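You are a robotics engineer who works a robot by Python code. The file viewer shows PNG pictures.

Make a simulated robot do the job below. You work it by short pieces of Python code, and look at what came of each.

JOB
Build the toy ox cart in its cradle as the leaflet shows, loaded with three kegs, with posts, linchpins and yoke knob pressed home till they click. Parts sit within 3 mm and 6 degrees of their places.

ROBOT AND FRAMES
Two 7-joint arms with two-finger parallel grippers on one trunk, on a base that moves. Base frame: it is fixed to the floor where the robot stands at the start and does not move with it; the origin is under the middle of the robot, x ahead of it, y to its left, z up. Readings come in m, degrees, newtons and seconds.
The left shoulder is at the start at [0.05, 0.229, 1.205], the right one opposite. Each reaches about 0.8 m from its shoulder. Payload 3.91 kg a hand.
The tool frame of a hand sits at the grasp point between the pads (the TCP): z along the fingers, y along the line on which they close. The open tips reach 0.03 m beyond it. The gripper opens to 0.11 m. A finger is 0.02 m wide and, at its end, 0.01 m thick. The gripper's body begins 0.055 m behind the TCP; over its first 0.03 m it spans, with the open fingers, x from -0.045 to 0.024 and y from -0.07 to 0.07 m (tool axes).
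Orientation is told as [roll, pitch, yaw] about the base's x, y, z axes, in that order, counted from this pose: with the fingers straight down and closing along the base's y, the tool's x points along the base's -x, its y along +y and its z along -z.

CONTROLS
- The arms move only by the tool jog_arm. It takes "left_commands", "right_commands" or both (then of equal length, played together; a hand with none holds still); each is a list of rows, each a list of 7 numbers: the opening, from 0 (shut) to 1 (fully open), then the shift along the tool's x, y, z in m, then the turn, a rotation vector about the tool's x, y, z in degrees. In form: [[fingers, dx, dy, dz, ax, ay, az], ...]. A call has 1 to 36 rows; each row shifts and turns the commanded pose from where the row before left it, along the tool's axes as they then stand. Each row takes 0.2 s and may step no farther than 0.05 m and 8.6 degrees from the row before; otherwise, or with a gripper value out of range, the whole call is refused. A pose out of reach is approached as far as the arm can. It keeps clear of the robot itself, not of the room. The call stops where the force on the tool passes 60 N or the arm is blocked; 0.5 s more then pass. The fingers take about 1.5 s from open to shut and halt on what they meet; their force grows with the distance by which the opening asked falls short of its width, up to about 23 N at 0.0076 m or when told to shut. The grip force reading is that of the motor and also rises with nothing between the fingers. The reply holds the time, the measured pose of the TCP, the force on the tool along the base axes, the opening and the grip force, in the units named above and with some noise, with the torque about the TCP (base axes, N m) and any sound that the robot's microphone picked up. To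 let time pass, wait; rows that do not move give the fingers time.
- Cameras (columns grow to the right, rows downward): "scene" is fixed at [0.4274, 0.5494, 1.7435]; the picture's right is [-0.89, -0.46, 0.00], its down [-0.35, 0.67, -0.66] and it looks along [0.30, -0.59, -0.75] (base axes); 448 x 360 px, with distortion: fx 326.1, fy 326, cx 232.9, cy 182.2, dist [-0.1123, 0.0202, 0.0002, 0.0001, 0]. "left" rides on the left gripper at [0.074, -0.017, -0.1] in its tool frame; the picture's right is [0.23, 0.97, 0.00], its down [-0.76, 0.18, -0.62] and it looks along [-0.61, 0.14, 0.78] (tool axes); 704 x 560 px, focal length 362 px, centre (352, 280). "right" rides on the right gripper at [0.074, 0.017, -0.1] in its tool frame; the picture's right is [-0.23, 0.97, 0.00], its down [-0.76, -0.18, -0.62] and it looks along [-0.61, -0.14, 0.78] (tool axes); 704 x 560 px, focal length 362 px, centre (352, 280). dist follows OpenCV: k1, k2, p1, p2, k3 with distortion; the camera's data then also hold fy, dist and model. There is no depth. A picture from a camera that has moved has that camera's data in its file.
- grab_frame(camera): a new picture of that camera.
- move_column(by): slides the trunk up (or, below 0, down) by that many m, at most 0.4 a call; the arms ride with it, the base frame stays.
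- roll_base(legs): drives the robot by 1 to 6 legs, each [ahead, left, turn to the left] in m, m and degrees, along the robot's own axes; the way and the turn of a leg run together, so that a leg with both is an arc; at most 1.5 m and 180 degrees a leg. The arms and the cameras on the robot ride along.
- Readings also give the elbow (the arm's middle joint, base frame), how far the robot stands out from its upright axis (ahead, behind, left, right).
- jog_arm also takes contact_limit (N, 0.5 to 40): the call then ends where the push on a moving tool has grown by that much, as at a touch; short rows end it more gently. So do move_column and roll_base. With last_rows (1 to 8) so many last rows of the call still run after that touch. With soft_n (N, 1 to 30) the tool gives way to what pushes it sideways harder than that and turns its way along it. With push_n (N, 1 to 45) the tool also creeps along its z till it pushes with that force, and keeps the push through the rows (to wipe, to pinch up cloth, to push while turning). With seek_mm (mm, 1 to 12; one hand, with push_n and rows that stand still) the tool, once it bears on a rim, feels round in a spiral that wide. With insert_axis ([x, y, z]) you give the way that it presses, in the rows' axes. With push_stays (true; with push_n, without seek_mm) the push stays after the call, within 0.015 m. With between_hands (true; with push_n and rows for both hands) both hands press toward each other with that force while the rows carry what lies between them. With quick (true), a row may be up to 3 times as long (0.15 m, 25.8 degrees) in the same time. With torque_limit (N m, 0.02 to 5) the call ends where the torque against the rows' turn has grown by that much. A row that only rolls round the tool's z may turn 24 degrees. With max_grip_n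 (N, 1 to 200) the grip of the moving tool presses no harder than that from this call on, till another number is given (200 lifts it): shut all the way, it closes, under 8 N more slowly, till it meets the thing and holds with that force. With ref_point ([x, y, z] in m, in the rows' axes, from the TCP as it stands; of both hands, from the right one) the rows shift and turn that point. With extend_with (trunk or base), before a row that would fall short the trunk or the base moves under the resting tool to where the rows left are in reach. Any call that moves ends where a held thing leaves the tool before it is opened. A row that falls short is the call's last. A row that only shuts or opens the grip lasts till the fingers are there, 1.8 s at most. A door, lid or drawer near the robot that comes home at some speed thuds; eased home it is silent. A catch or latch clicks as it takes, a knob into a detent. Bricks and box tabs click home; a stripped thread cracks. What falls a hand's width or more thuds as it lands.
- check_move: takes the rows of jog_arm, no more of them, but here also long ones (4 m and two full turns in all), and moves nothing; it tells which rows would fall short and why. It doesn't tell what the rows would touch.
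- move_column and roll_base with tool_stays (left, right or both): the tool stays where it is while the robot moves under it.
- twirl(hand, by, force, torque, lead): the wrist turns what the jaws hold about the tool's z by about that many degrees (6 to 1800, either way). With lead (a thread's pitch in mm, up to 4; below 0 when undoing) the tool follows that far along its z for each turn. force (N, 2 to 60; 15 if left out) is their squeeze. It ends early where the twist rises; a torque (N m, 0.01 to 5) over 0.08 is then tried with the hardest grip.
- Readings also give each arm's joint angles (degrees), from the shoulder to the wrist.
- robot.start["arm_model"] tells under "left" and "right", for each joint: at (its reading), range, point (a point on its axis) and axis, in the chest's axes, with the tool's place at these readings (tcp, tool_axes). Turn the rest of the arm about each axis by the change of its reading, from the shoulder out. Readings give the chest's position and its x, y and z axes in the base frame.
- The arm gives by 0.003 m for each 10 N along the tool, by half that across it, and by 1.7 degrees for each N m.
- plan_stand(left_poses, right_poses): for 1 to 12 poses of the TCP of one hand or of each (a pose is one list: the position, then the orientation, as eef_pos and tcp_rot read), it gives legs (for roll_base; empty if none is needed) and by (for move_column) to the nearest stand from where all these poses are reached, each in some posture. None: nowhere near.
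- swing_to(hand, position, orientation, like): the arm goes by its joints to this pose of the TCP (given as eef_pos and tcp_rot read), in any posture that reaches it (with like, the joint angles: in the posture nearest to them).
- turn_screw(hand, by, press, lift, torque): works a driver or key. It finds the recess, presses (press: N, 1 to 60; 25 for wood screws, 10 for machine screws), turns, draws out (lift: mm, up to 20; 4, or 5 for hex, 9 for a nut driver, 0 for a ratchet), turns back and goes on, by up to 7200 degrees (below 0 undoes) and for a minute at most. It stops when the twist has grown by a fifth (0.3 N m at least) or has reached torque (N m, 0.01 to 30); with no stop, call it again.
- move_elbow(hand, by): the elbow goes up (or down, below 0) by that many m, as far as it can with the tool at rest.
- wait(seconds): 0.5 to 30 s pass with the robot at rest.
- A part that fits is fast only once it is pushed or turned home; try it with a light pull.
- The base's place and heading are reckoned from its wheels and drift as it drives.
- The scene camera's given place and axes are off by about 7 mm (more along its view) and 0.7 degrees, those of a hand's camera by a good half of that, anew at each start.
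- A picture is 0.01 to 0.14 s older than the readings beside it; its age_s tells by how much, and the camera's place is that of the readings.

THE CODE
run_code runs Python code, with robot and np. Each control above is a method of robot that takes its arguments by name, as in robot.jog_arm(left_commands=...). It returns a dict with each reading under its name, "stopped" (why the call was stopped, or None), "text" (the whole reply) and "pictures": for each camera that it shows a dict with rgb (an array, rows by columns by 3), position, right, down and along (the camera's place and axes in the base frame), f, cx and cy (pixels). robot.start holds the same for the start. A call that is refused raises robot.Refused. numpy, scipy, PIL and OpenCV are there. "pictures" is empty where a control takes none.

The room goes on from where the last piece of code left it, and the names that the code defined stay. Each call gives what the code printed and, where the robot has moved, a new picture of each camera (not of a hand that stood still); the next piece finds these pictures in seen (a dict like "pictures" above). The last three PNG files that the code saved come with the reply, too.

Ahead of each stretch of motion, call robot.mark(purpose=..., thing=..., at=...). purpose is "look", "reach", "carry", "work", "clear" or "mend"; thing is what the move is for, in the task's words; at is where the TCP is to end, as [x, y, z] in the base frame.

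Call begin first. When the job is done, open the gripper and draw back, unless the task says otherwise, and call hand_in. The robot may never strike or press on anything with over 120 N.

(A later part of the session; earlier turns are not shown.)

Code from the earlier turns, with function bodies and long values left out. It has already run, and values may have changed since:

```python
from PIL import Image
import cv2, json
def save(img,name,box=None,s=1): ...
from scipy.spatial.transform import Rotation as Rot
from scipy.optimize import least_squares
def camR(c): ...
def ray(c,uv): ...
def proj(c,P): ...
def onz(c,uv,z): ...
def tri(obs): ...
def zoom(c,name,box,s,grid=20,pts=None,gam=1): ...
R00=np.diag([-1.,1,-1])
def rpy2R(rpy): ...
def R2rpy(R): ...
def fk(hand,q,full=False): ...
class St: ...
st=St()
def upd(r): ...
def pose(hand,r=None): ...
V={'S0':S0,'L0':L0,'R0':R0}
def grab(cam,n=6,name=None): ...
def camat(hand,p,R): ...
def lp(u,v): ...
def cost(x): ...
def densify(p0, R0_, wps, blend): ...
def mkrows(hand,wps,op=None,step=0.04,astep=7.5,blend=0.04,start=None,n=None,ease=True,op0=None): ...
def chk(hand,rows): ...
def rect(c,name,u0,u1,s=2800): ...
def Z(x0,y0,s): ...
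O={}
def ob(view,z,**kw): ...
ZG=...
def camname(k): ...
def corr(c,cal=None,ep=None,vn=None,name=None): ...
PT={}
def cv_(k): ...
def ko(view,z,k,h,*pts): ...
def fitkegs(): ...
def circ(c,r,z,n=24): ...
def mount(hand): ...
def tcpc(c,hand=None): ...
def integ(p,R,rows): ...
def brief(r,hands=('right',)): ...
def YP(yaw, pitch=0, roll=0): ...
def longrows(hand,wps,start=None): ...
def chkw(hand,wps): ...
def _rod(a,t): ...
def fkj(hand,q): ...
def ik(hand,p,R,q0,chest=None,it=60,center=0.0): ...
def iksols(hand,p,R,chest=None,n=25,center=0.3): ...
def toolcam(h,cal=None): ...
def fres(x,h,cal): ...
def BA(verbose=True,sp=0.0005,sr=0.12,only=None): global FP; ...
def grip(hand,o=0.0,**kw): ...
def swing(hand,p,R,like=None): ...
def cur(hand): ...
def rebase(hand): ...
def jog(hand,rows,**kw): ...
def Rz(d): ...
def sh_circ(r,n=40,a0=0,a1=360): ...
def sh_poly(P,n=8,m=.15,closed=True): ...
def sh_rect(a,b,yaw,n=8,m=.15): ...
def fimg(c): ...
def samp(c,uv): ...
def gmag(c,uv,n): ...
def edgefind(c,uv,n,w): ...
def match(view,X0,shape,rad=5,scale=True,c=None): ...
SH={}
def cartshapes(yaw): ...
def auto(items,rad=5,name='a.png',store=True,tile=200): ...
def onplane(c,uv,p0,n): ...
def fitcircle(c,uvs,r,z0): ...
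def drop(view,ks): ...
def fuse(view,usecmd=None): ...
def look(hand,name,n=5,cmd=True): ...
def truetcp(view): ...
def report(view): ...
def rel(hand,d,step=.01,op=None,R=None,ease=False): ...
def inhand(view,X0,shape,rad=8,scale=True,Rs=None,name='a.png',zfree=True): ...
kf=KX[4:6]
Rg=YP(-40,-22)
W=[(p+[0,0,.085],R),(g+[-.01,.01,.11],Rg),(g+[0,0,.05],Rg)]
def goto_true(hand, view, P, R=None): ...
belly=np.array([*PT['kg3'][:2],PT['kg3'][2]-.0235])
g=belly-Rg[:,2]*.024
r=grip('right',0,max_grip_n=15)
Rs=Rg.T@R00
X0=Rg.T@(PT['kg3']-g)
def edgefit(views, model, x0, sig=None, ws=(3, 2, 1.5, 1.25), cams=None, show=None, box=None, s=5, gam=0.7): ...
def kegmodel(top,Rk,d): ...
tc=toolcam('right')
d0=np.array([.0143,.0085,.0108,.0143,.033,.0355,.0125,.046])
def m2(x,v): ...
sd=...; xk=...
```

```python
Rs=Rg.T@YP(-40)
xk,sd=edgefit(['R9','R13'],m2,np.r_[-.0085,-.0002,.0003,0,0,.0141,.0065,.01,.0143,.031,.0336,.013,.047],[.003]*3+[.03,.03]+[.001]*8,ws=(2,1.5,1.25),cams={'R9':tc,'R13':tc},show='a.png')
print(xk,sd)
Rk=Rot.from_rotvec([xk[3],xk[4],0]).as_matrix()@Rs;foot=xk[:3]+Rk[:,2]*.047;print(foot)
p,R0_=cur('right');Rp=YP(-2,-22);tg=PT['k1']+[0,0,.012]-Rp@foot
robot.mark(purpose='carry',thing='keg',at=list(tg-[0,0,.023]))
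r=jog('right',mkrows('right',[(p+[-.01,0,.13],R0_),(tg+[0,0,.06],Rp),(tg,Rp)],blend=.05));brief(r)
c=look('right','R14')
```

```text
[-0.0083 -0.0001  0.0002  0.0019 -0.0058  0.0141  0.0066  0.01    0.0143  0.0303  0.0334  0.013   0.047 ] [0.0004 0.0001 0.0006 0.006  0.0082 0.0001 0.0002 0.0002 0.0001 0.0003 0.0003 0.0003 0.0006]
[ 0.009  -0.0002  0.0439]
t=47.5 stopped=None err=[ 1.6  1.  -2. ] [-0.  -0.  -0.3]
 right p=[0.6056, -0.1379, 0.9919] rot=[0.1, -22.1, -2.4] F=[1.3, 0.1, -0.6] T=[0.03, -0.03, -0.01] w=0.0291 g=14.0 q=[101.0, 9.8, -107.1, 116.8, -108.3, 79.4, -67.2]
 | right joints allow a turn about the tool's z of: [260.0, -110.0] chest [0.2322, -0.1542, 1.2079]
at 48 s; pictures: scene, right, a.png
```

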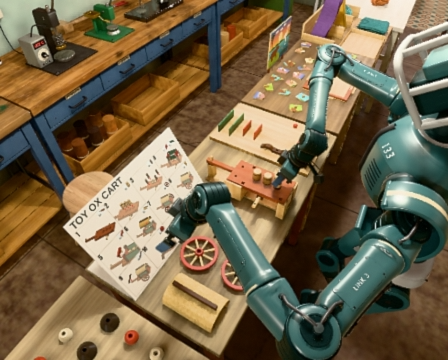

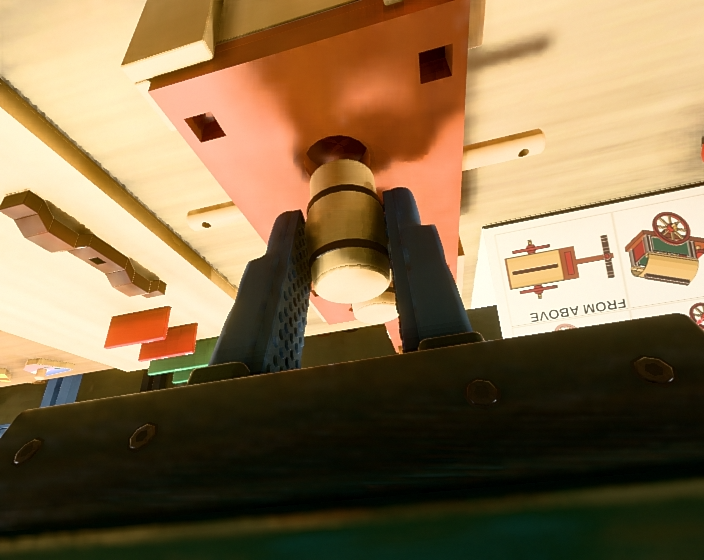

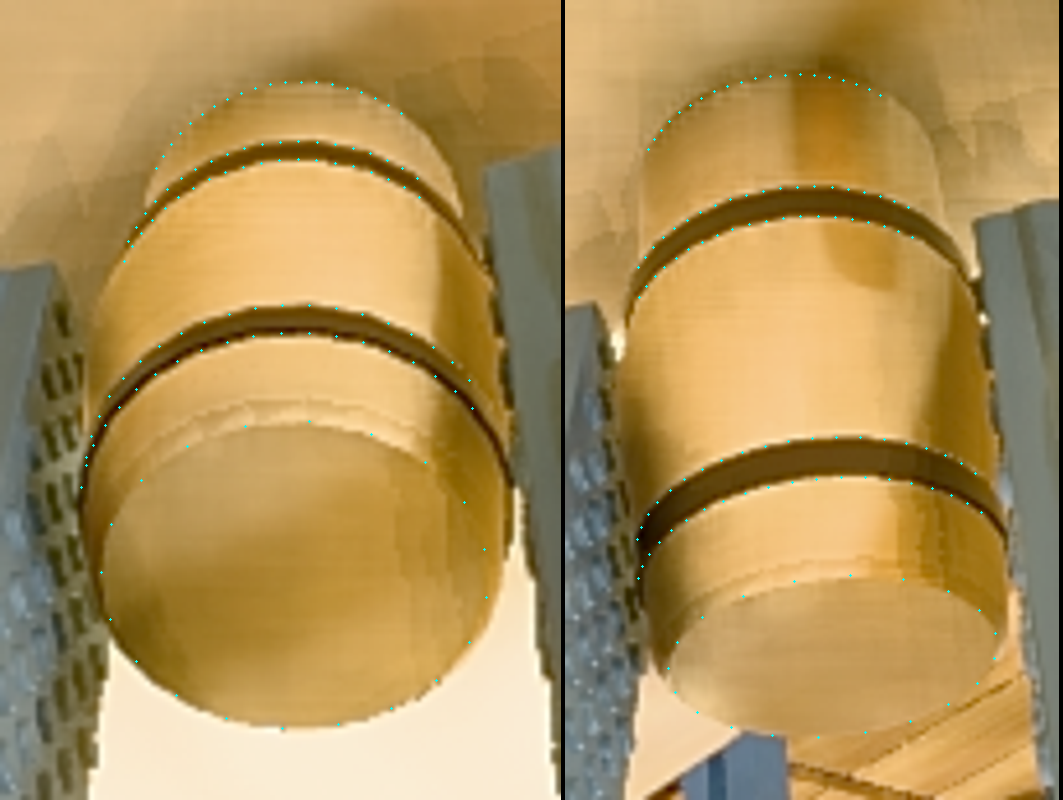

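```python
for k in ('hRL','hRR','hFL','hFR'): SH[k]=sh_rect(.0104,.0104,-1.8)
for k in ('axL','axR'): SH[k]=sh_circ(.0025)
for k in ('sL','sR'): SH[k]=sh_circ(.0041)
auto([('R14','hRL hRR axL axR yh')],rad=7,name='b.png')
BA();report('R14')
p,R=truetcp('R14');d=PT['k1']-(p+R@foot);print('socket - keg foot',d)
zoom(V['R14'],'a.png',(280,120,410,220),7,pts=proj(cv_('R14'),PT['k1']+sh_circ(.0134)[0]),gam=.6)
```

```text
left [ 1.   1.4 -0.5] [-0.31  0.01  0.27] sd [0.4 0.3 1. ] [0.1  0.12 0.08]
right [-5.8  1.5  7.3] [ 0.18 -0.24  0.26] sd [0.4 0.2 1. ] [0.07 0.08 0.06]
scene [-1.6  1.1  1.3] [-0.43  0.67  0.18] sd [4.  2.6 4.3] [0.18 0.25 0.11]
finger [0.0096 0.0014 0.0302] [np.float64(0.9), np.float64(1.5)]
ep 0 [ 0.0054 -0.0012  0.0027]
L0 rms 0.53 [ 0.1  0.3 -0.1] [0.   0.04 0.06] [('roofF', array([-0.4, -1.7]))]
L1 rms 0.35 [-0.3  0.2  0.3] [-0.05 -0.04  0.07] []
L2 rms 0.20 [-0.   0.3 -0.3] [0.11 0.05 0.06] []
R0 rms 0.41 [-0.1 -0.3  0.4] [-0.13 -0.04 -0.04] []
R1 rms 0.26 [ 0.4  0.2 -0.5] [0.03 0.1  0.11] []
R10 rms 0.06 [ 0.1 -0.3  0.3] [-0.02 -0.04 -0.02] []
R11 rms 0.06 [0.1 0.1 0.4] [-0.   -0.06  0.01] []
R12 rms 0.08 [-0.2 -0.   0. ] [-0.01 -0.01 -0.01] []
R14 rms 0.18 [ 0.5  0.1 -0.4] [-0.07 -0.03  0.07] []
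R2 rms 0.28 [ 0.7 -0.3 -0.7] [-0.05 -0.08 -0.14] []
R3 rms 0.14 [-0.5  0.4 -0.3] [ 0.11  0.09 -0.1 ] []
R4 rms 0.31 [-0.6  0.1  0.4] [ 0.06  0.03 -0.08] []
R5 rms 0.20 [ 0.3 -0.3  0. ] [-0.   -0.02 -0.03] []
R6 rms 0.08 [-0.1 -0.  -0.1] [-0.07  0.01  0.01] []
R7 rms 0.12 [-0.4 -0.3  0.3] [-0.01 -0.01  0.07] []
S0 rms 0.20 [-0.  0.  0.] [-0.  0.  0.] []
{'ax': (0.918, 0.001), 'bed': (0.9364, 0.001), 'btop': (0.9015, 0.0011), 'kegtop': (0.9131, 0.0014), 'pin': (0.8794, 0.0012), 'pole': (0.9327, 0.0016), 'ptop': (0.9337, 0.0012), 'seat': (0.893, 0.0013), 'tray': (0.8659, 0.0011), 'w': (0.8759, 0.0015)}
R14 true [ 0.6051 -0.1377  0.9918] [ -0.03 -22.11  -2.26] | cam [-0.3  0.4 -0.6] [ 0.02  0.07 -0.04] | read [ 0.5 -0.2  0.1] [ 0.12  0.   -0.09] | cmd [-1.9 -0.6  1.4] [0.03 0.1  0.27]
socket - keg foot [-0.0021 -0.0005 -0.0115]
at 48 s; pictures: b.png, a.png
```

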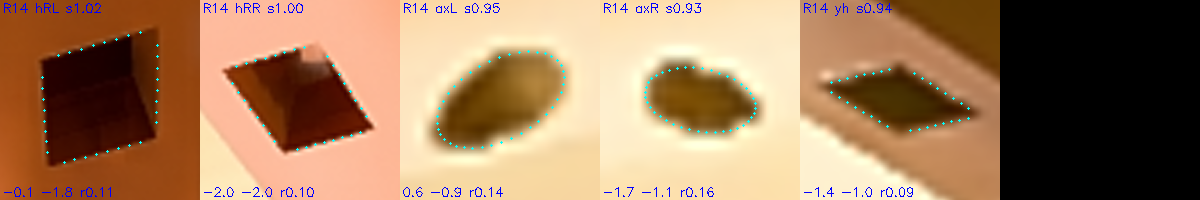

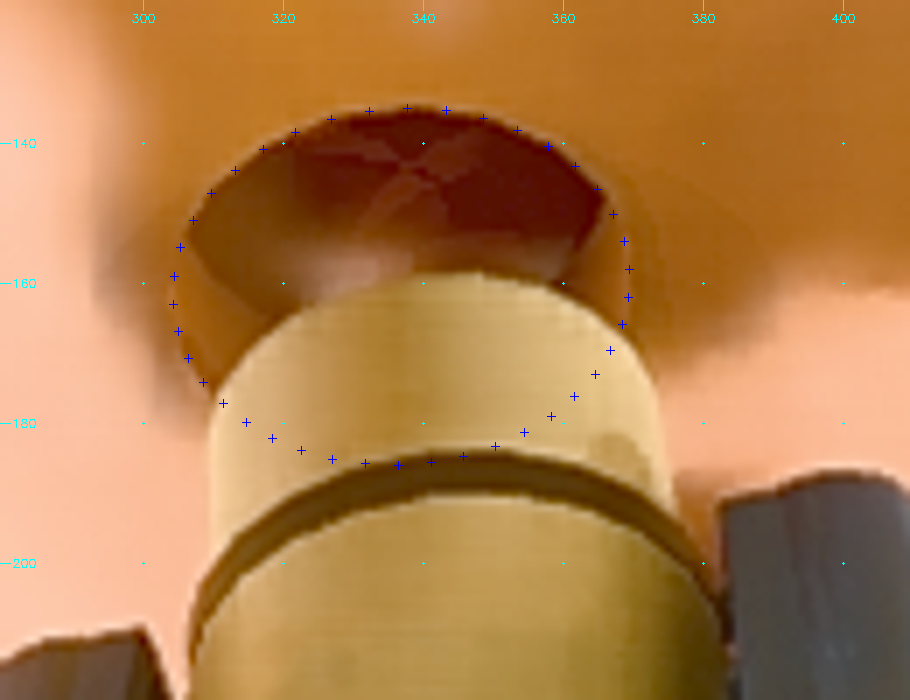

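```python
foot=foot+(toolcam('right')['position']-tc['position'])
p,R=truetcp('R14');d=PT['k1']-(p+R@foot);print(d)
p,R=cur('right')
rows=mkrows('right',[(p+[d[0],d[1],-.006],R),(p+[d[0],d[1],d[2]-.0145],R)],step=.004,ease=False,blend=.002)
r=jog('right',rows,contact_limit=3);brief(r)
c=look('right','R15',cmd=False)
auto([('R15','hRL hRR axL axR yh')],rad=7,name='b.png')
BA(False);report('R15');p,R=truetcp('R15');print('foot - socket',(p+R@foot)-PT['k1'])
```

```text
[-0.0023 -0.0005 -0.0106]
t=49.5 stopped=stopped in row 7 (right hand): the force on the tool changed by as much as was asked; the commanded pose now lies on the row's line, as far along as the tool got err=[2.4 1.4 1.9] [-0.  -0.1 -0.2]
 right p=[0.6024, -0.1388, 0.9708] rot=[0.1, -22.2, -2.4] F=[0.0, -0.4, 0.4] T=[-0.02, -0.02, 0.01] w=0.0291 g=13.5 q=[98.8, 9.2, -109.3, 116.5, -111.4, 78.4, -65.7]
 | right joints allow a turn about the tool's z of: [260.0, -110.0]
 | stopped in row 7 (right hand): the force on the tool changed by as much as was asked; the commanded pose now lies on the row's line, as far along as the tool got chest [0.2321, -0.1543, 1.2078]
R15 true [ 0.603  -0.1382  0.9707] [ -0.01 -22.17  -2.29] | cam [ 0.3  0.9 -0.7] [-0.01  0.09  0.09] | read [-0.6 -0.6  0.1] [ 0.1  -0.03 -0.07]
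foot - socket [ 0.0003  0.     -0.0102]
at 50 s; pictures: scene, right, b.png
```

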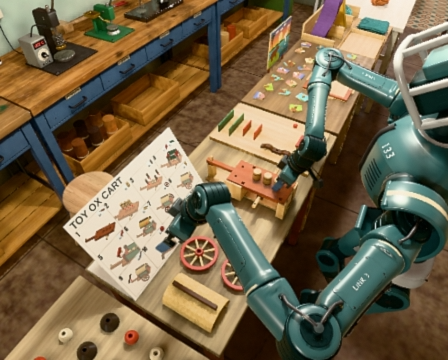

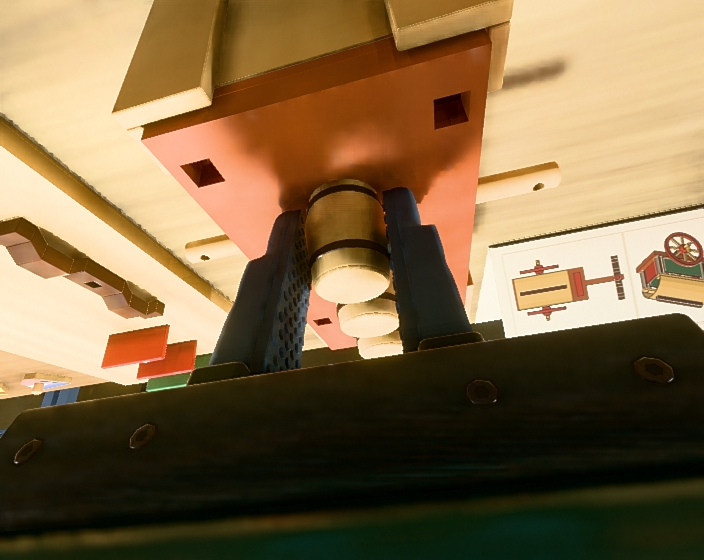

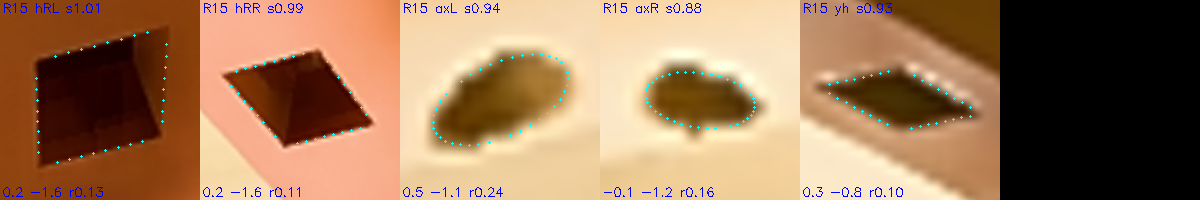

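```python
st.cmd['right']=truetcp('R15')
print([PT[k] for k in ('p1','p2','p3','p4')])
robot.mark(purpose='clear',thing='keg',at=[.595,-.14,1.04])
r=grip('right',0.42)
p,R=cur('right');Rg=YP(-1.8);h=np.array([*PT['p1'][:2],.985])
robot.mark(purpose='reach',thing='post',at=[h[0],h[1],.925])
r=jog('right',mkrows('right',[(p+[-.008,0,.075],R),(h+[0,0,.055],Rg),(h,Rg)],blend=.04,op=lambda u:.42 if u<1 else .3));brief(r)
c=look('right','R16')
```

```text
[array([ 0.5739, -0.3376,  0.9335]), array([ 0.5719, -0.3877,  0.9335]), array([ 0.5709, -0.4373,  0.9335]), array([ 0.5693, -0.4879,  0.9335])]
t=52.6 stopped=None err=[ 0.3 -0.   0.9] [ 0.  -0.   0.1]
 right p=[0.5752, -0.338, 0.9851] rot=[0.0, -0.2, -1.8] F=[0.1, -0.2, -0.6] T=[0.0, 0.0, -0.02] w=0.0331 g=0.0 q=[98.1, 53.4, -106.3, 129.7, -92.6, 79.4, -102.1]
 | right joints allow a turn about the tool's z of: [270.0, -70.0] chest [0.2333, -0.1538, 1.2077]
at 53 s; pictures: scene, right
```

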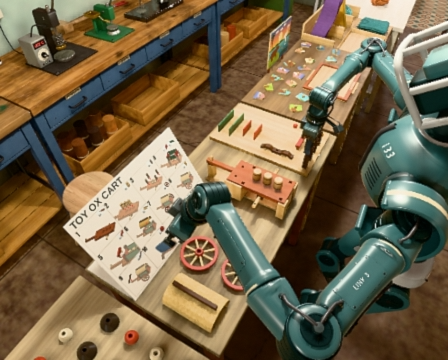

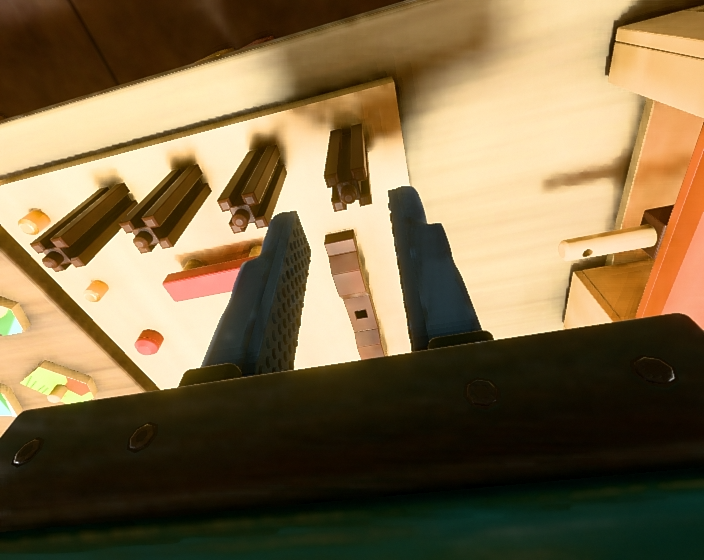

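```python
zoom(V['R16'],'a.png',(200,100,400,250),7,10,gam=.55)
zoom(V['R16'],'b.png',(10,150,230,370),5,20,gam=.6)
```

```text
at 53 s; pictures: a.png, b.png
```

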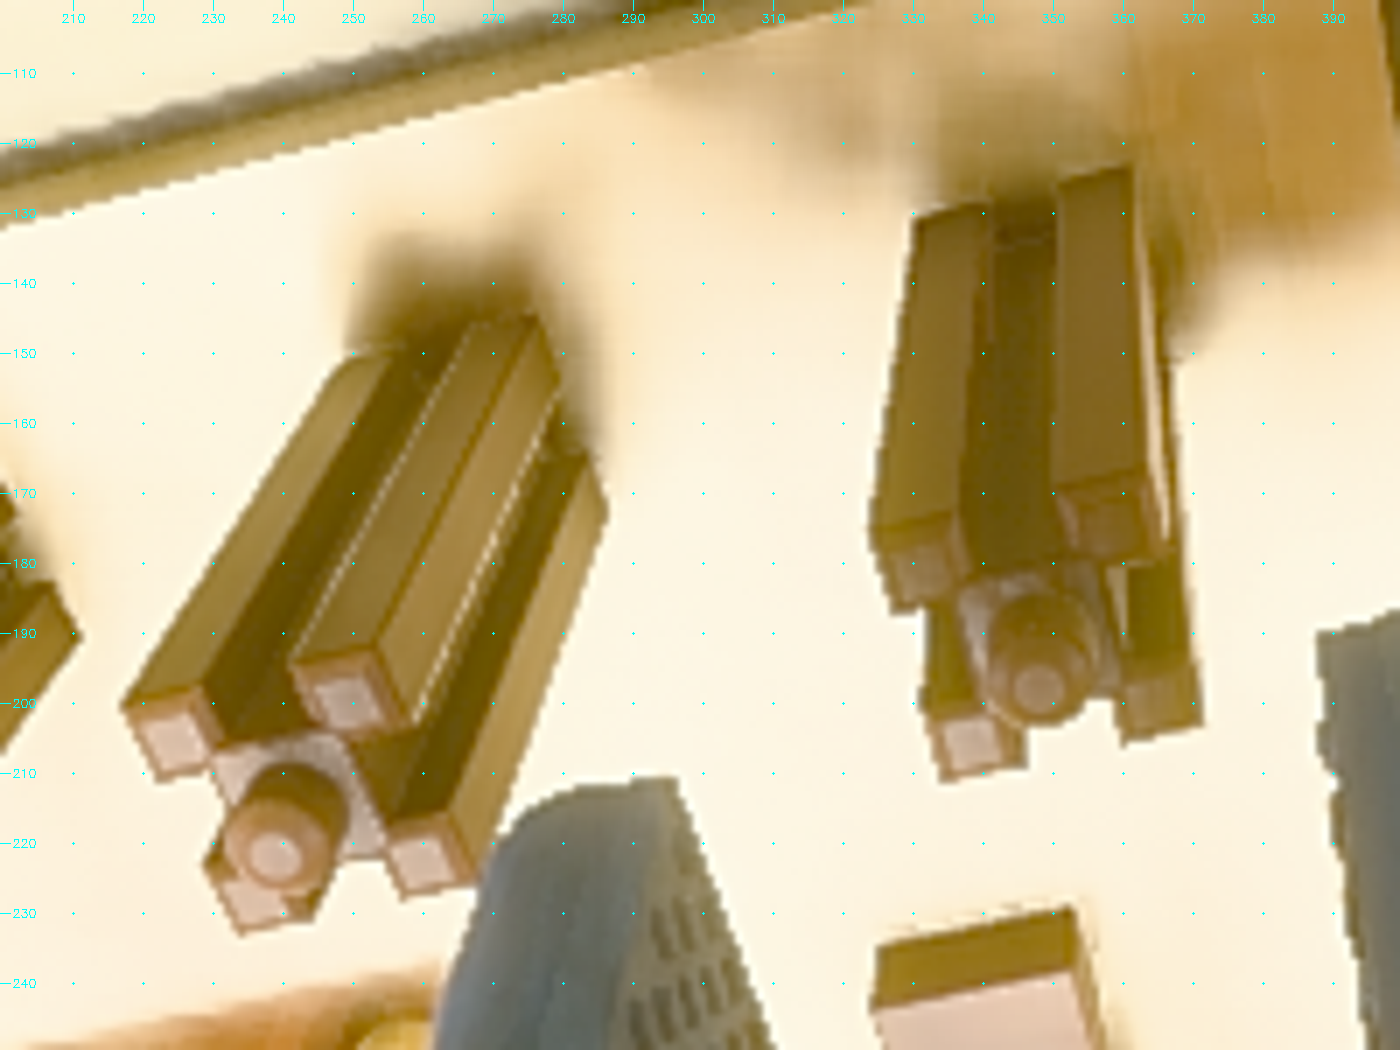

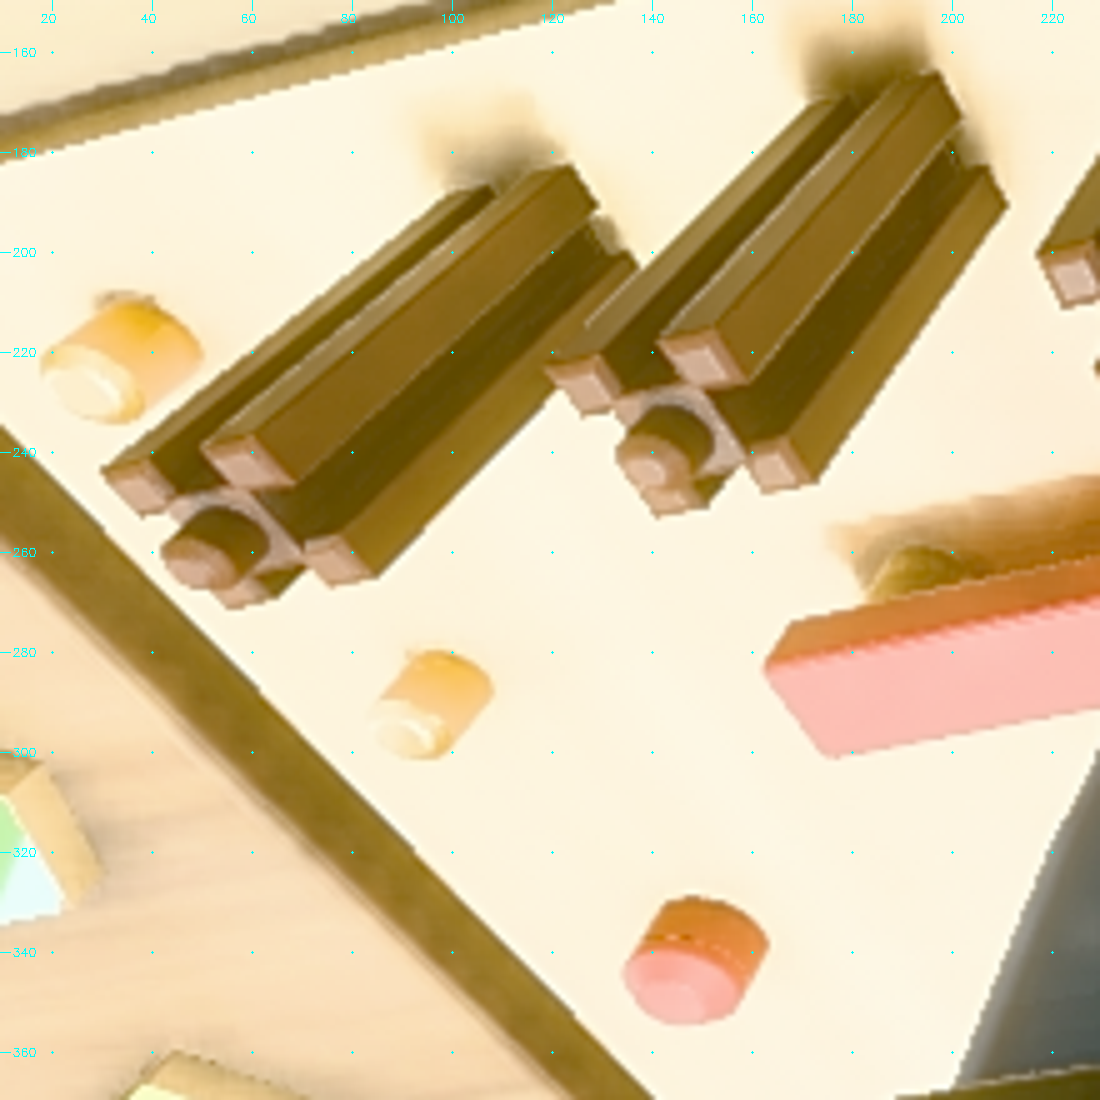

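```python
za=Z(200,100,7);zb=Z(10,150,5)
ob('R16',za,p1=(1038,688),p2=(274,853));ob('R16',zb,p3=(643,465),p4=(186,565),pin1=(82,390),pin2=(405,735),knob=(673,1000))
auto([('R16','yh axR')],rad=5,name='b.png');BA(False);report('R16')
PO=[]
def po(view,z,k,kind,d):
    for (sx,sy),p in d.items(): PO.append((view,k,kind,sx,sy,z(*p)))
po('R16',za,0,'t',{(-1,-1):(920,562),(-1,1):(1108,522),(1,-1):(970,742),(1,1):(1163,703)});po('R16',za,1,'t',{(-1,-1):(172,742),(-1,1):(345,698),(1,1):(423,855),(1,-1):(258,905)})
po('R16',zb,2,'t',{(-1,-1):(587,388),(-1,1):(703,361),(1,1):(778,466)});po('R16',zb,3,'t',{(-1,-1):(138,490),(-1,1):(247,463),(1,1):(338,562)})
po('R16',za,0,'b',{(-1,-1):(914,217),(-1,1):(1130,163)});po('R16',za,1,'b',{(-1,-1):(340,362),(-1,1):(537,315),(1,1):(608,515)});po('R16',zb,2,'b',{(-1,1):(937,72),(1,1):(1008,206)});po('R16',zb,3,'b',{(-1,1):(570,165)})
z=Z(280,0,4);po('R1',z,3,'t',{(-1,-1):(375,112),(-1,1):(428,104),(1,-1):(383,178),(1,1):(435,166)});po('R1',z,2,'t',{(-1,-1):(593,63),(-1,1):(647,47),(1,-1):(596,126),(1,1):(649,111)})
z=Z(220,170,5);po('R0',z,3,'t',{(-1,-1):(390,432),(-1,1):(437,427),(1,-1):(403,468),(1,1):(450,462)});po('R0',z,2,'t',{(-1,-1):(571,405),(-1,1):(618,398),(1,-1):(578,443),(1,1):(626,436)})
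C={v:cv_(v) for v in ('R16','R1','R0')}
def fpo(x):
    out=[]
    for v,k,kind,sx,sy,uv in PO:
        b,zz=(x[12],x[13]) if kind=='t' else (x[14],x[15]);X=np.r_[x[3*k:3*k+2],zz]+Rz(x[3*k+2]*100)@[sx*b,sy*b,0];out.append(proj(C[v],X)-uv)
    for k in range(4): out.append(proj(C['R16'],[*x[3*k:3*k+2],x[16]])-O['p%d'%(k+1)]['R16'])
    return np.concatenate(out)
o=least_squares(fpo,np.r_[np.concatenate([[*PT['p%d'%i][:2],-.018] for i in (1,2,3,4)]),.006,.925,.009,.87,.933]);XP=o.x;print(XP[:12].reshape(4,3),XP[12:],np.std(o.fun));print([PT[k] for k in ('p1','p2','p3','p4','tNL','r1bL','hRL')])
```

```text
R16 true [ 0.5748 -0.3379  0.9848] [ 0.03 -0.17 -1.83] | cam [-0.6  0.3  1.1] [0.   0.15 0.11] | read [ 0.4 -0.1  0.3] [-0.03 -0.03  0.03] | cmd [-0.8  0.3  0.2] [-0.03  0.17  0.03]
[[ 0.5737 -0.3374 -0.0161]
 [ 0.5723 -0.3874 -0.0107]
 [ 0.5705 -0.4373 -0.0167]
 [ 0.5689 -0.4873 -0.0256]] [0.0062 0.9284 0.0088 0.8657 0.9356] 0.438879974151166
[array([ 0.574 , -0.3375,  0.935 ]), array([ 0.5721, -0.3877,  0.935 ]), array([ 0.5703, -0.4378,  0.935 ]), array([ 0.5687, -0.488 ,  0.935 ]), array([ 0.5492, -0.3069,  0.8658]), array([ 0.8045, -0.3837,  0.8658]), array([ 0.5825, -0.0969,  0.9361])]
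at 53 s; pictures: b.png
```

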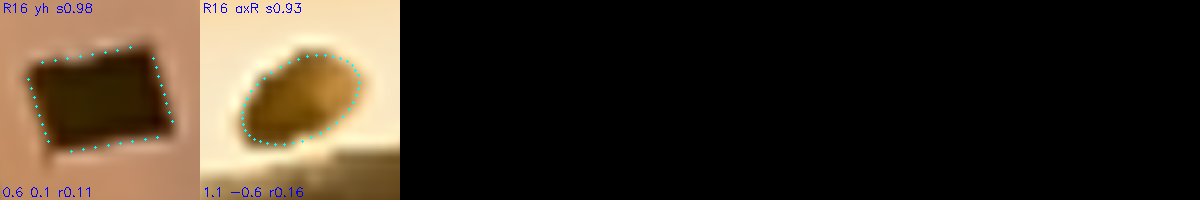

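```python
g=np.array([*XP[:2],.917]);Rg=YP(-1.7)
r=jog('right',mkrows('right',[(goto_true('right','R16',g),Rg)],step=.025));brief(r)
r=grip('right',0,max_grip_n=200);brief(r)
c=look('right','R17')
zoom(V['R17'],'a.png',(280,130,420,340),5,10,gam=.55)
```

```text
t=53.7 stopped=None err=[ 0.5 -0.2  1.3] [-0.1 -0.  -0. ]
 right p=[0.5736, -0.3385, 0.9175] rot=[0.0, -0.2, -1.8] F=[-0.3, 0.0, 0.0] T=[-0.01, 0.01, 0.0] w=0.0331 g=0.2 q=[90.9, 51.2, -112.5, 126.8, -103.0, 72.4, -100.5]
 | right joints allow a turn about the tool's z of: [280.0, -70.0] chest [0.2329, -0.1544, 1.2059]
t=54.5 stopped=None err=[ 0.5 -0.2  1.3] [-0.1 -0.  -0. ]
 right p=[0.5735, -0.3385, 0.9175] rot=[0.0, -0.2, -1.8] F=[0.7, -0.4, -0.7] T=[-0.03, -0.01, 0.04] w=0.0176 g=23.4 q=[90.9, 51.2, -112.5, 126.8, -103.0, 72.4, -100.5]
 | left_mean force: [0.21, 0.02, 0.06]
 | right_mean force: [-0.13, 0.04, -0.21]
 | right joints allow a turn about the tool's z of: [280.0, -70.0] chest [0.2329, -0.1544, 1.2059]
at 55 s; pictures: scene, right, a.png
```

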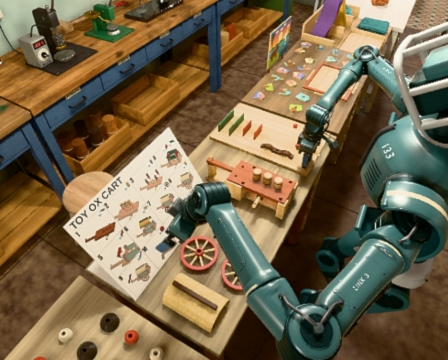

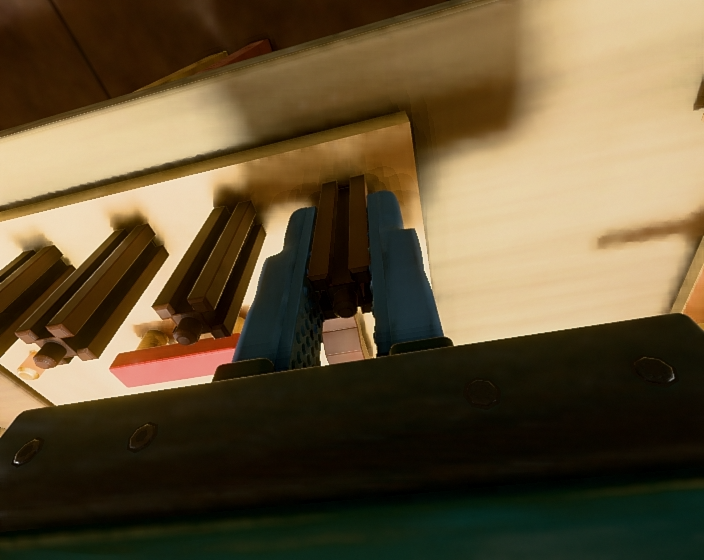

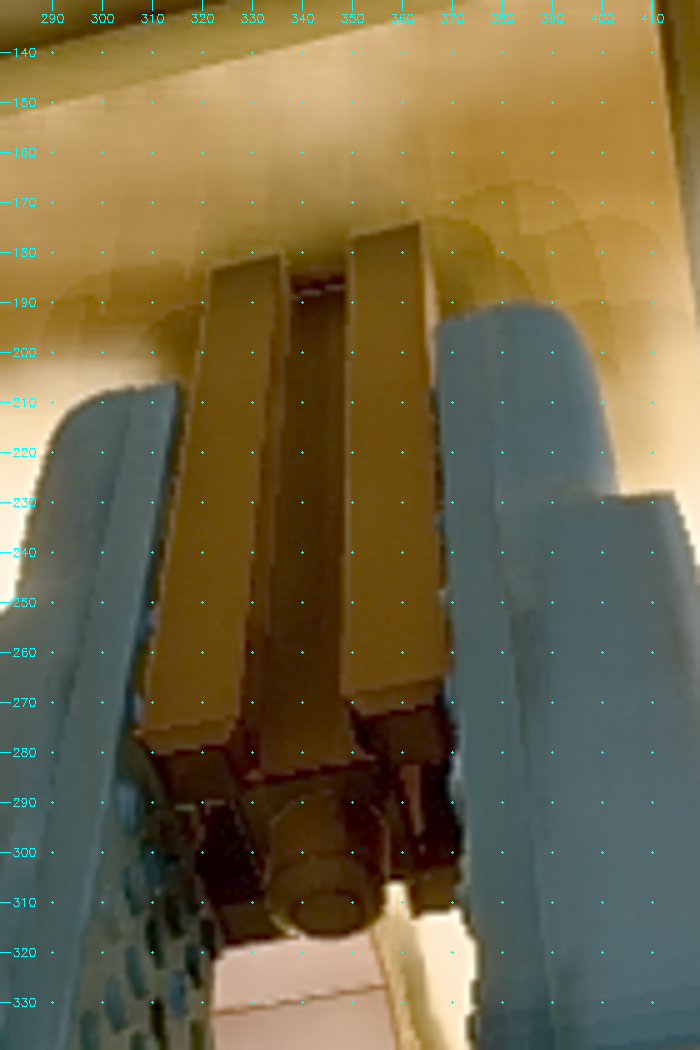

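```python
def segs(L,n=8,m=.1):
    o=[sh_poly(l,n,m,False) for l in L];return np.vstack([a for a,b in o]),np.vstack([b for a,b in o])
def postmodel(x):
    h,gv,Lb=x[6],x[7],.0617
    L=[[(h,y,-.058),(h,y,-.002)] for y in (-h,-gv,gv,h)]+[[(h,s*gv,zz),(h,s*h,zz)] for s in (-1,1) for zz in (0,-Lb)]
    X,T=segs(L[:4],14);X2,T2=segs(L[4:],6,.2);X=np.vstack([X,X2]);T=np.vstack([T,T2])
    R=Rot.from_rotvec(x[3:6]).as_matrix();return x[:3]+X@R.T,T@R.T
def fitpost(view,z0,x0=0):
    x,sd=edgefit([view],lambda x,v:postmodel(x),[x0,0,z0,0,0,0,.009,.0033],[.0015,.0005,.0006,.005,.008,.005,.00015,.0003],ws=(3,2,1.5,1.25),cams={view:toolcam('right')},show='a.png',gam=.5)
    print('foot mm',(x[:3]*1e3).round(2),'tilt',np.degrees(x[3:6]).round(2),(x[6:]*1e3).round(2),'sd',(sd[:3]*1e3).round(2));return x
xp=fitpost('R17',.0516)
def cartyaw():
    f=(PT['hFL']+PT['hFR']-PT['hRL']-PT['hRR']);l=(PT['hFL']+PT['hRL']-PT['hFR']-PT['hRR'])
    return np.degrees(np.arctan2(f[1],f[0])),np.degrees(np.arctan2(-l[0],l[1]))
print(cartyaw(),[PT[k] for k in ('hFL','hFR','hRL','hRR')])
```

```text
foot mm [ 0.01 -0.09 51.14] tilt [-0.03  0.61  0.01] [9.11 3.01] sd [0.27 0.13 0.52]
(np.float64(-1.706747575296724), np.float64(-1.6660108766794557)) [array([ 0.7181, -0.1009,  0.9361]), array([ 0.7158, -0.1828,  0.9361]), array([ 0.5825, -0.0969,  0.9361]), array([ 0.5801, -0.1787,  0.9361])]
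at 55 s; pictures: a.png
```

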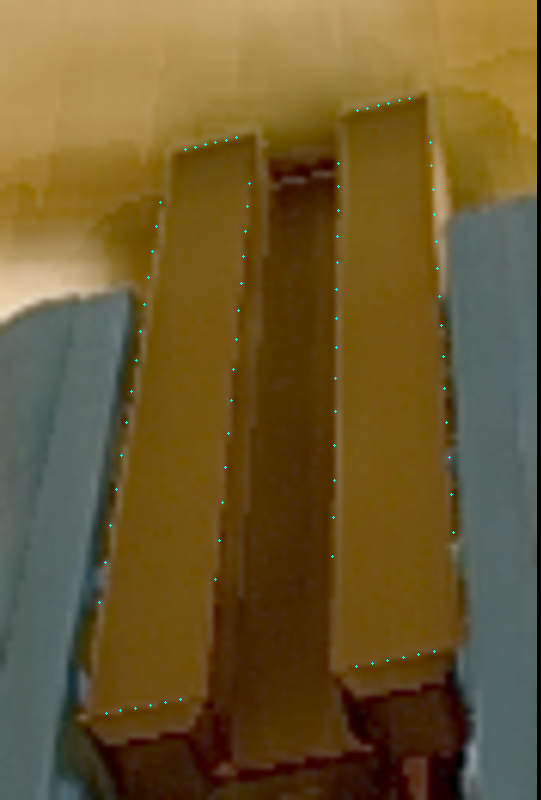

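```python
CY=-1.7;Rc=YP(CY)
foot=np.array([0,0,.0515])
def carry_post(hole,foot,bias=(0,0,0)):
    p,R=cur('right');tg=PT[hole]+[0,0,.018]-Rc@foot+bias
    robot.mark(purpose='carry',thing='post',at=list(tg-[0,0,.018]))
    top=1.075
    r=jog('right',mkrows('right',[([p[0],p[1],top],R),([tg[0],tg[1],top],Rc),(tg,Rc)],blend=[.06,.03]));brief(r)
carry_post('hFL',foot)
c=look('right','R18')
```

```text
t=57.5 stopped=None err=[0.3 1.5 0.4] [ 0.  -0.  -0.1]
 right p=[0.7173, -0.1003, 1.0054] rot=[0.0, -0.2, -1.8] F=[0.0, -0.1, 0.2] T=[0.02, -0.05, 0.01] w=0.0176 g=22.7 q=[95.8, 1.7, -101.0, 71.7, -81.1, 81.6, -109.3]
 | right joints allow a turn about the tool's z of: [290.0, -60.0] chest [0.2333, -0.1536, 1.208]
at 58 s; pictures: scene, right
```

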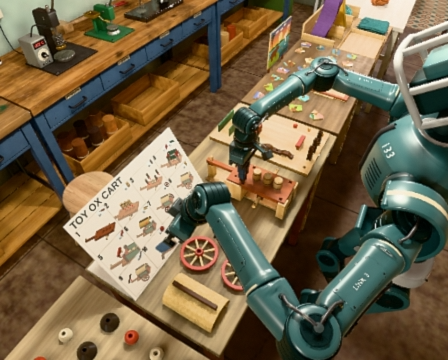

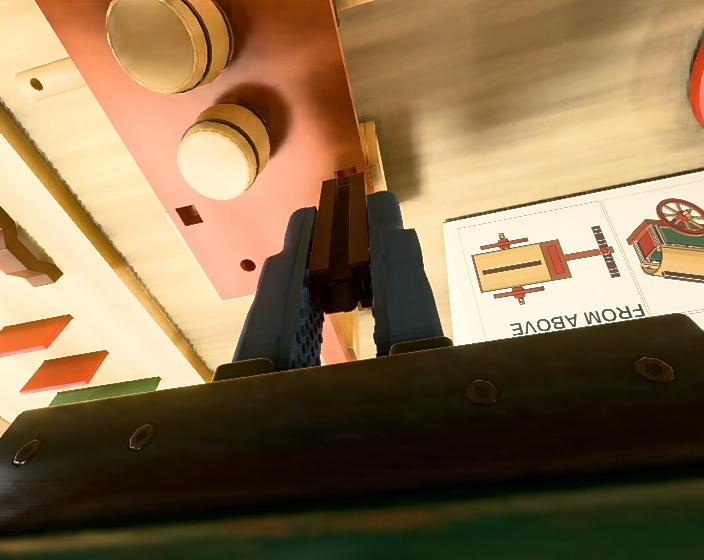

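```python
auto([('R18','hFR sR axR')],rad=6,name='b.png');BA(False);report('R18')
def rectpts(c,a,b,yaw): return c+np.array([[a,b,0],[-a,b,0],[-a,-b,0],[a,-b,0]])/2@Rz(yaw).T
p,R=truetcp('R18');d=PT['hFL']-(p+R@(foot+[0,0,.011]));print('hole - tenon tip',d)
xp=fitpost('R18',.0515)
zoom(V['R18'],'c.png',(310,150,390,210),12,10,pts=proj(cv_('R18'),rectpts(PT['hFL'],.0104,.0104,CY)),gam=.55)
```

```text
R18 true [ 0.7184 -0.1003  1.006 ] [-0.06 -0.18 -1.75] | cam [ 0.  1. -0.] [ 0.06  0.13 -0.06] | read [-1.1 -0.  -0.6] [ 0.06 -0.02 -0.05] | cmd [-0.3 -0.6 -0.4] [0.06 0.18 0.05]
hole - tenon tip [-0.0006 -0.0005 -0.0073]
foot mm [ 0.92  0.2  51.6 ] tilt [0.04 0.2  0.01] [8.95 2.94] sd [0.28 0.13 0.52]
at 58 s; pictures: b.png, a.png, c.png
```

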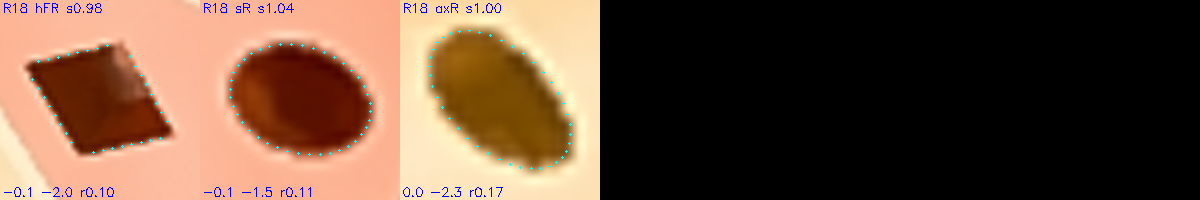

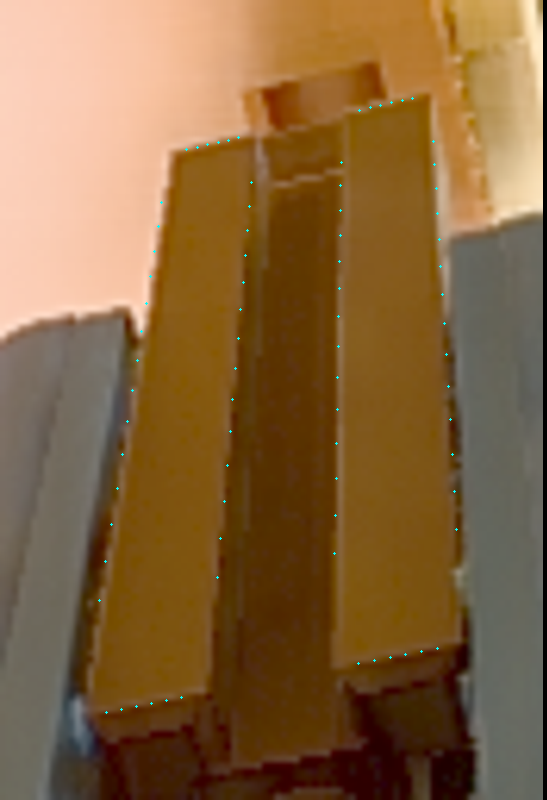

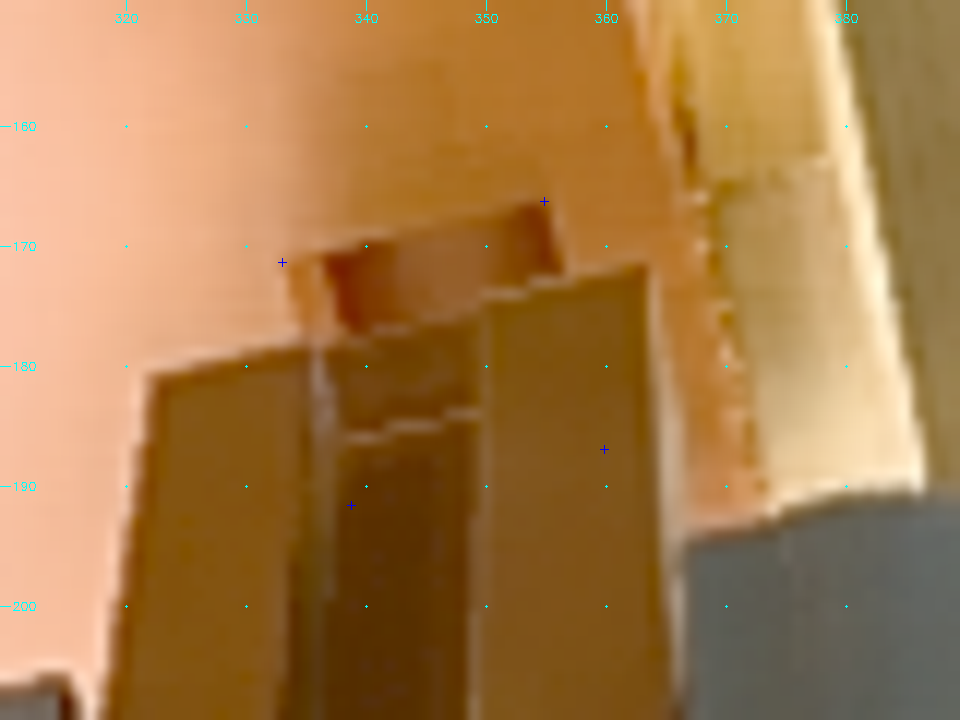

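```python
def side(views,box,s,name='a.png',gam=.55,grid=10):
    ims=[]
    for v in views: zoom(V[v],name,box,s,grid,gam=gam);ims.append(np.array(Image.open(name)))
    Image.fromarray(np.hstack(ims)).save(name)
side(['R17','R18'],(295,165,390,325),7,gam=.45)
```

```text
at 58 s; pictures: a.png
```

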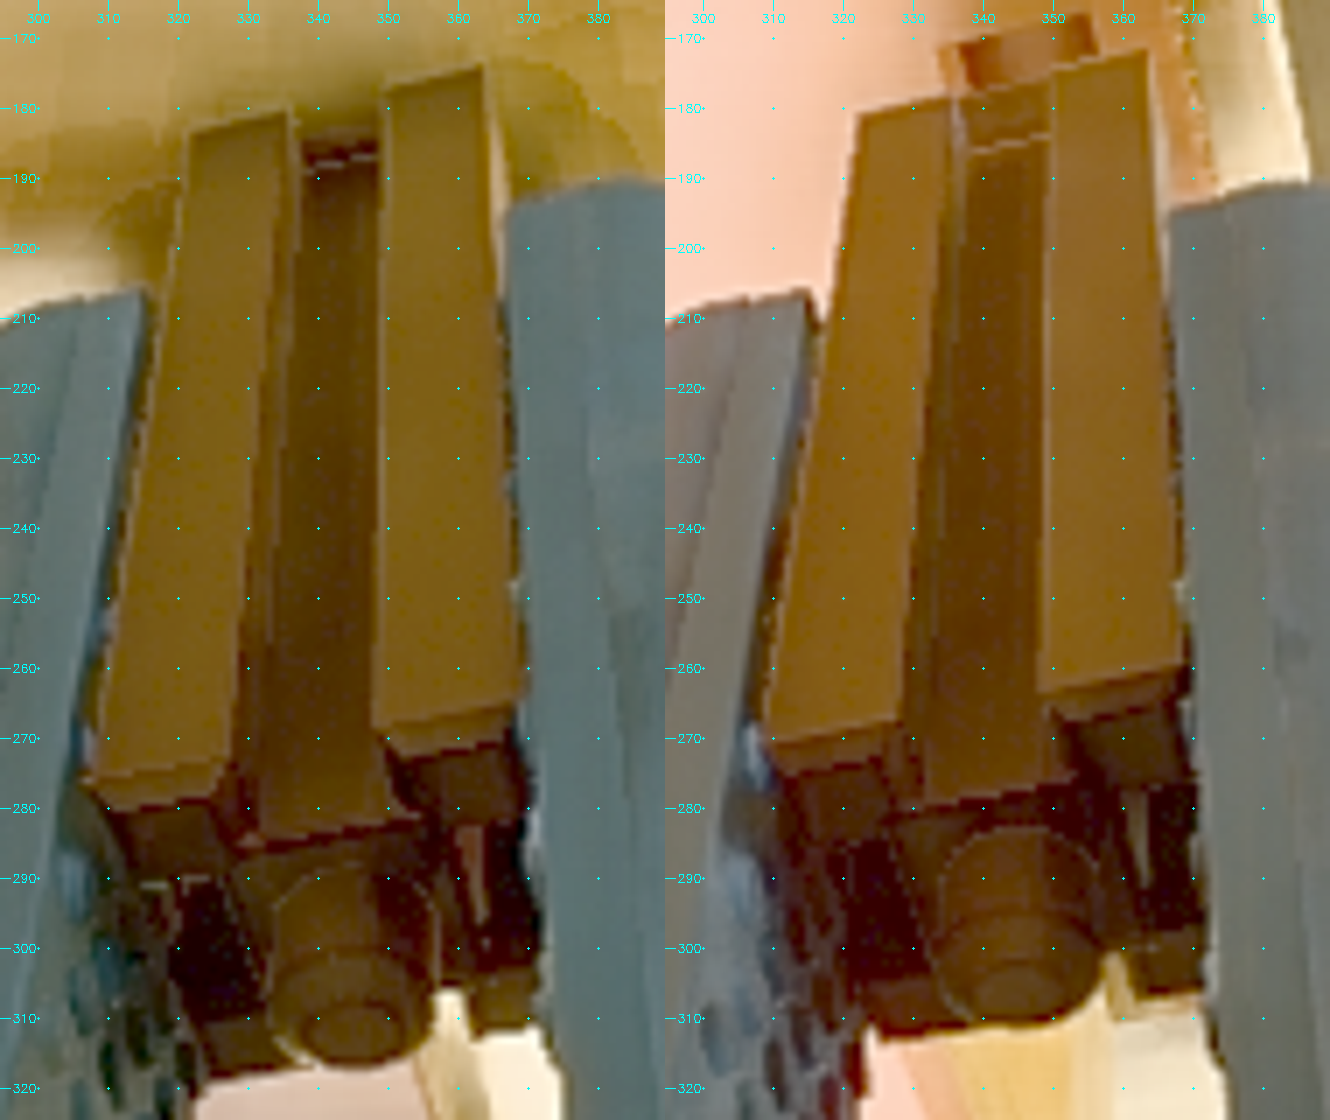

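```python
def postmodel(x):
    h,gv,Lb=x[6],x[7],x[8]
    L=[[(h,y,-.058),(h,y,-.002)] for y in (-h,-gv,gv,h)]+[[(h,s*gv,zz),(h,s*h,zz)] for s in (-1,1) for zz in (0,-Lb)]
    X,T=segs(L[:4],14);X2,T2=segs(L[4:],6,.2);X=np.vstack([X,X2]);T=np.vstack([T,T2])
    R=Rot.from_rotvec(x[3:6]).as_matrix();return x[:3]+X@R.T,T@R.T
x17,sd=edgefit(['R17'],lambda x,v:postmodel(x),[0,0,.0514,0,0,0,.009,.003,.0607],[.0005,.0005,.0004,.003,.001,.005,.0001,.0003,.002],cams={'R17':toolcam('right')});print(x17,sd)
def fitpost(view,z0,x0=0,show='a.png'):
    best=None
    x,sd=edgefit([view],lambda x,v:postmodel(x),[x0,0,z0,0,0,0,.009,.003,x17[8]],[.0015,.0005,.003,.004,.003,.005,.0001,.0003,.0001],ws=(3,2,1.5,1.25),cams={view:toolcam('right')},show=show,gam=.5)
    print('foot mm',(x[:3]*1e3).round(2),'tilt',np.degrees(x[3:6]).round(2),(x[6:]*1e3).round(2),'sd',(sd[:3]*1e3).round(2));return x
xp=fitpost('R18',.0535)
zoom(V['R18'],'b.png',(0,190,200,420),5,pts=proj(cv_('R18'),[PT[k] for k in 'r1bL r2bL g1bL r1tL r2tL yh'.split()]))
```

```text
[-0.0001 -0.0001  0.0513  0.0015  0.0001  0.0003  0.0091  0.003   0.0629] [0.0002 0.0001 0.0004 0.0022 0.001  0.0045 0.0001 0.0001 0.0003]
foot mm [ 0.14  0.03 53.42] tilt [ 0.01 -0.01  0.01] [ 9.01  2.95 62.87] sd [0.35 0.14 0.65]
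at 58 s; pictures: a.png, b.png
```

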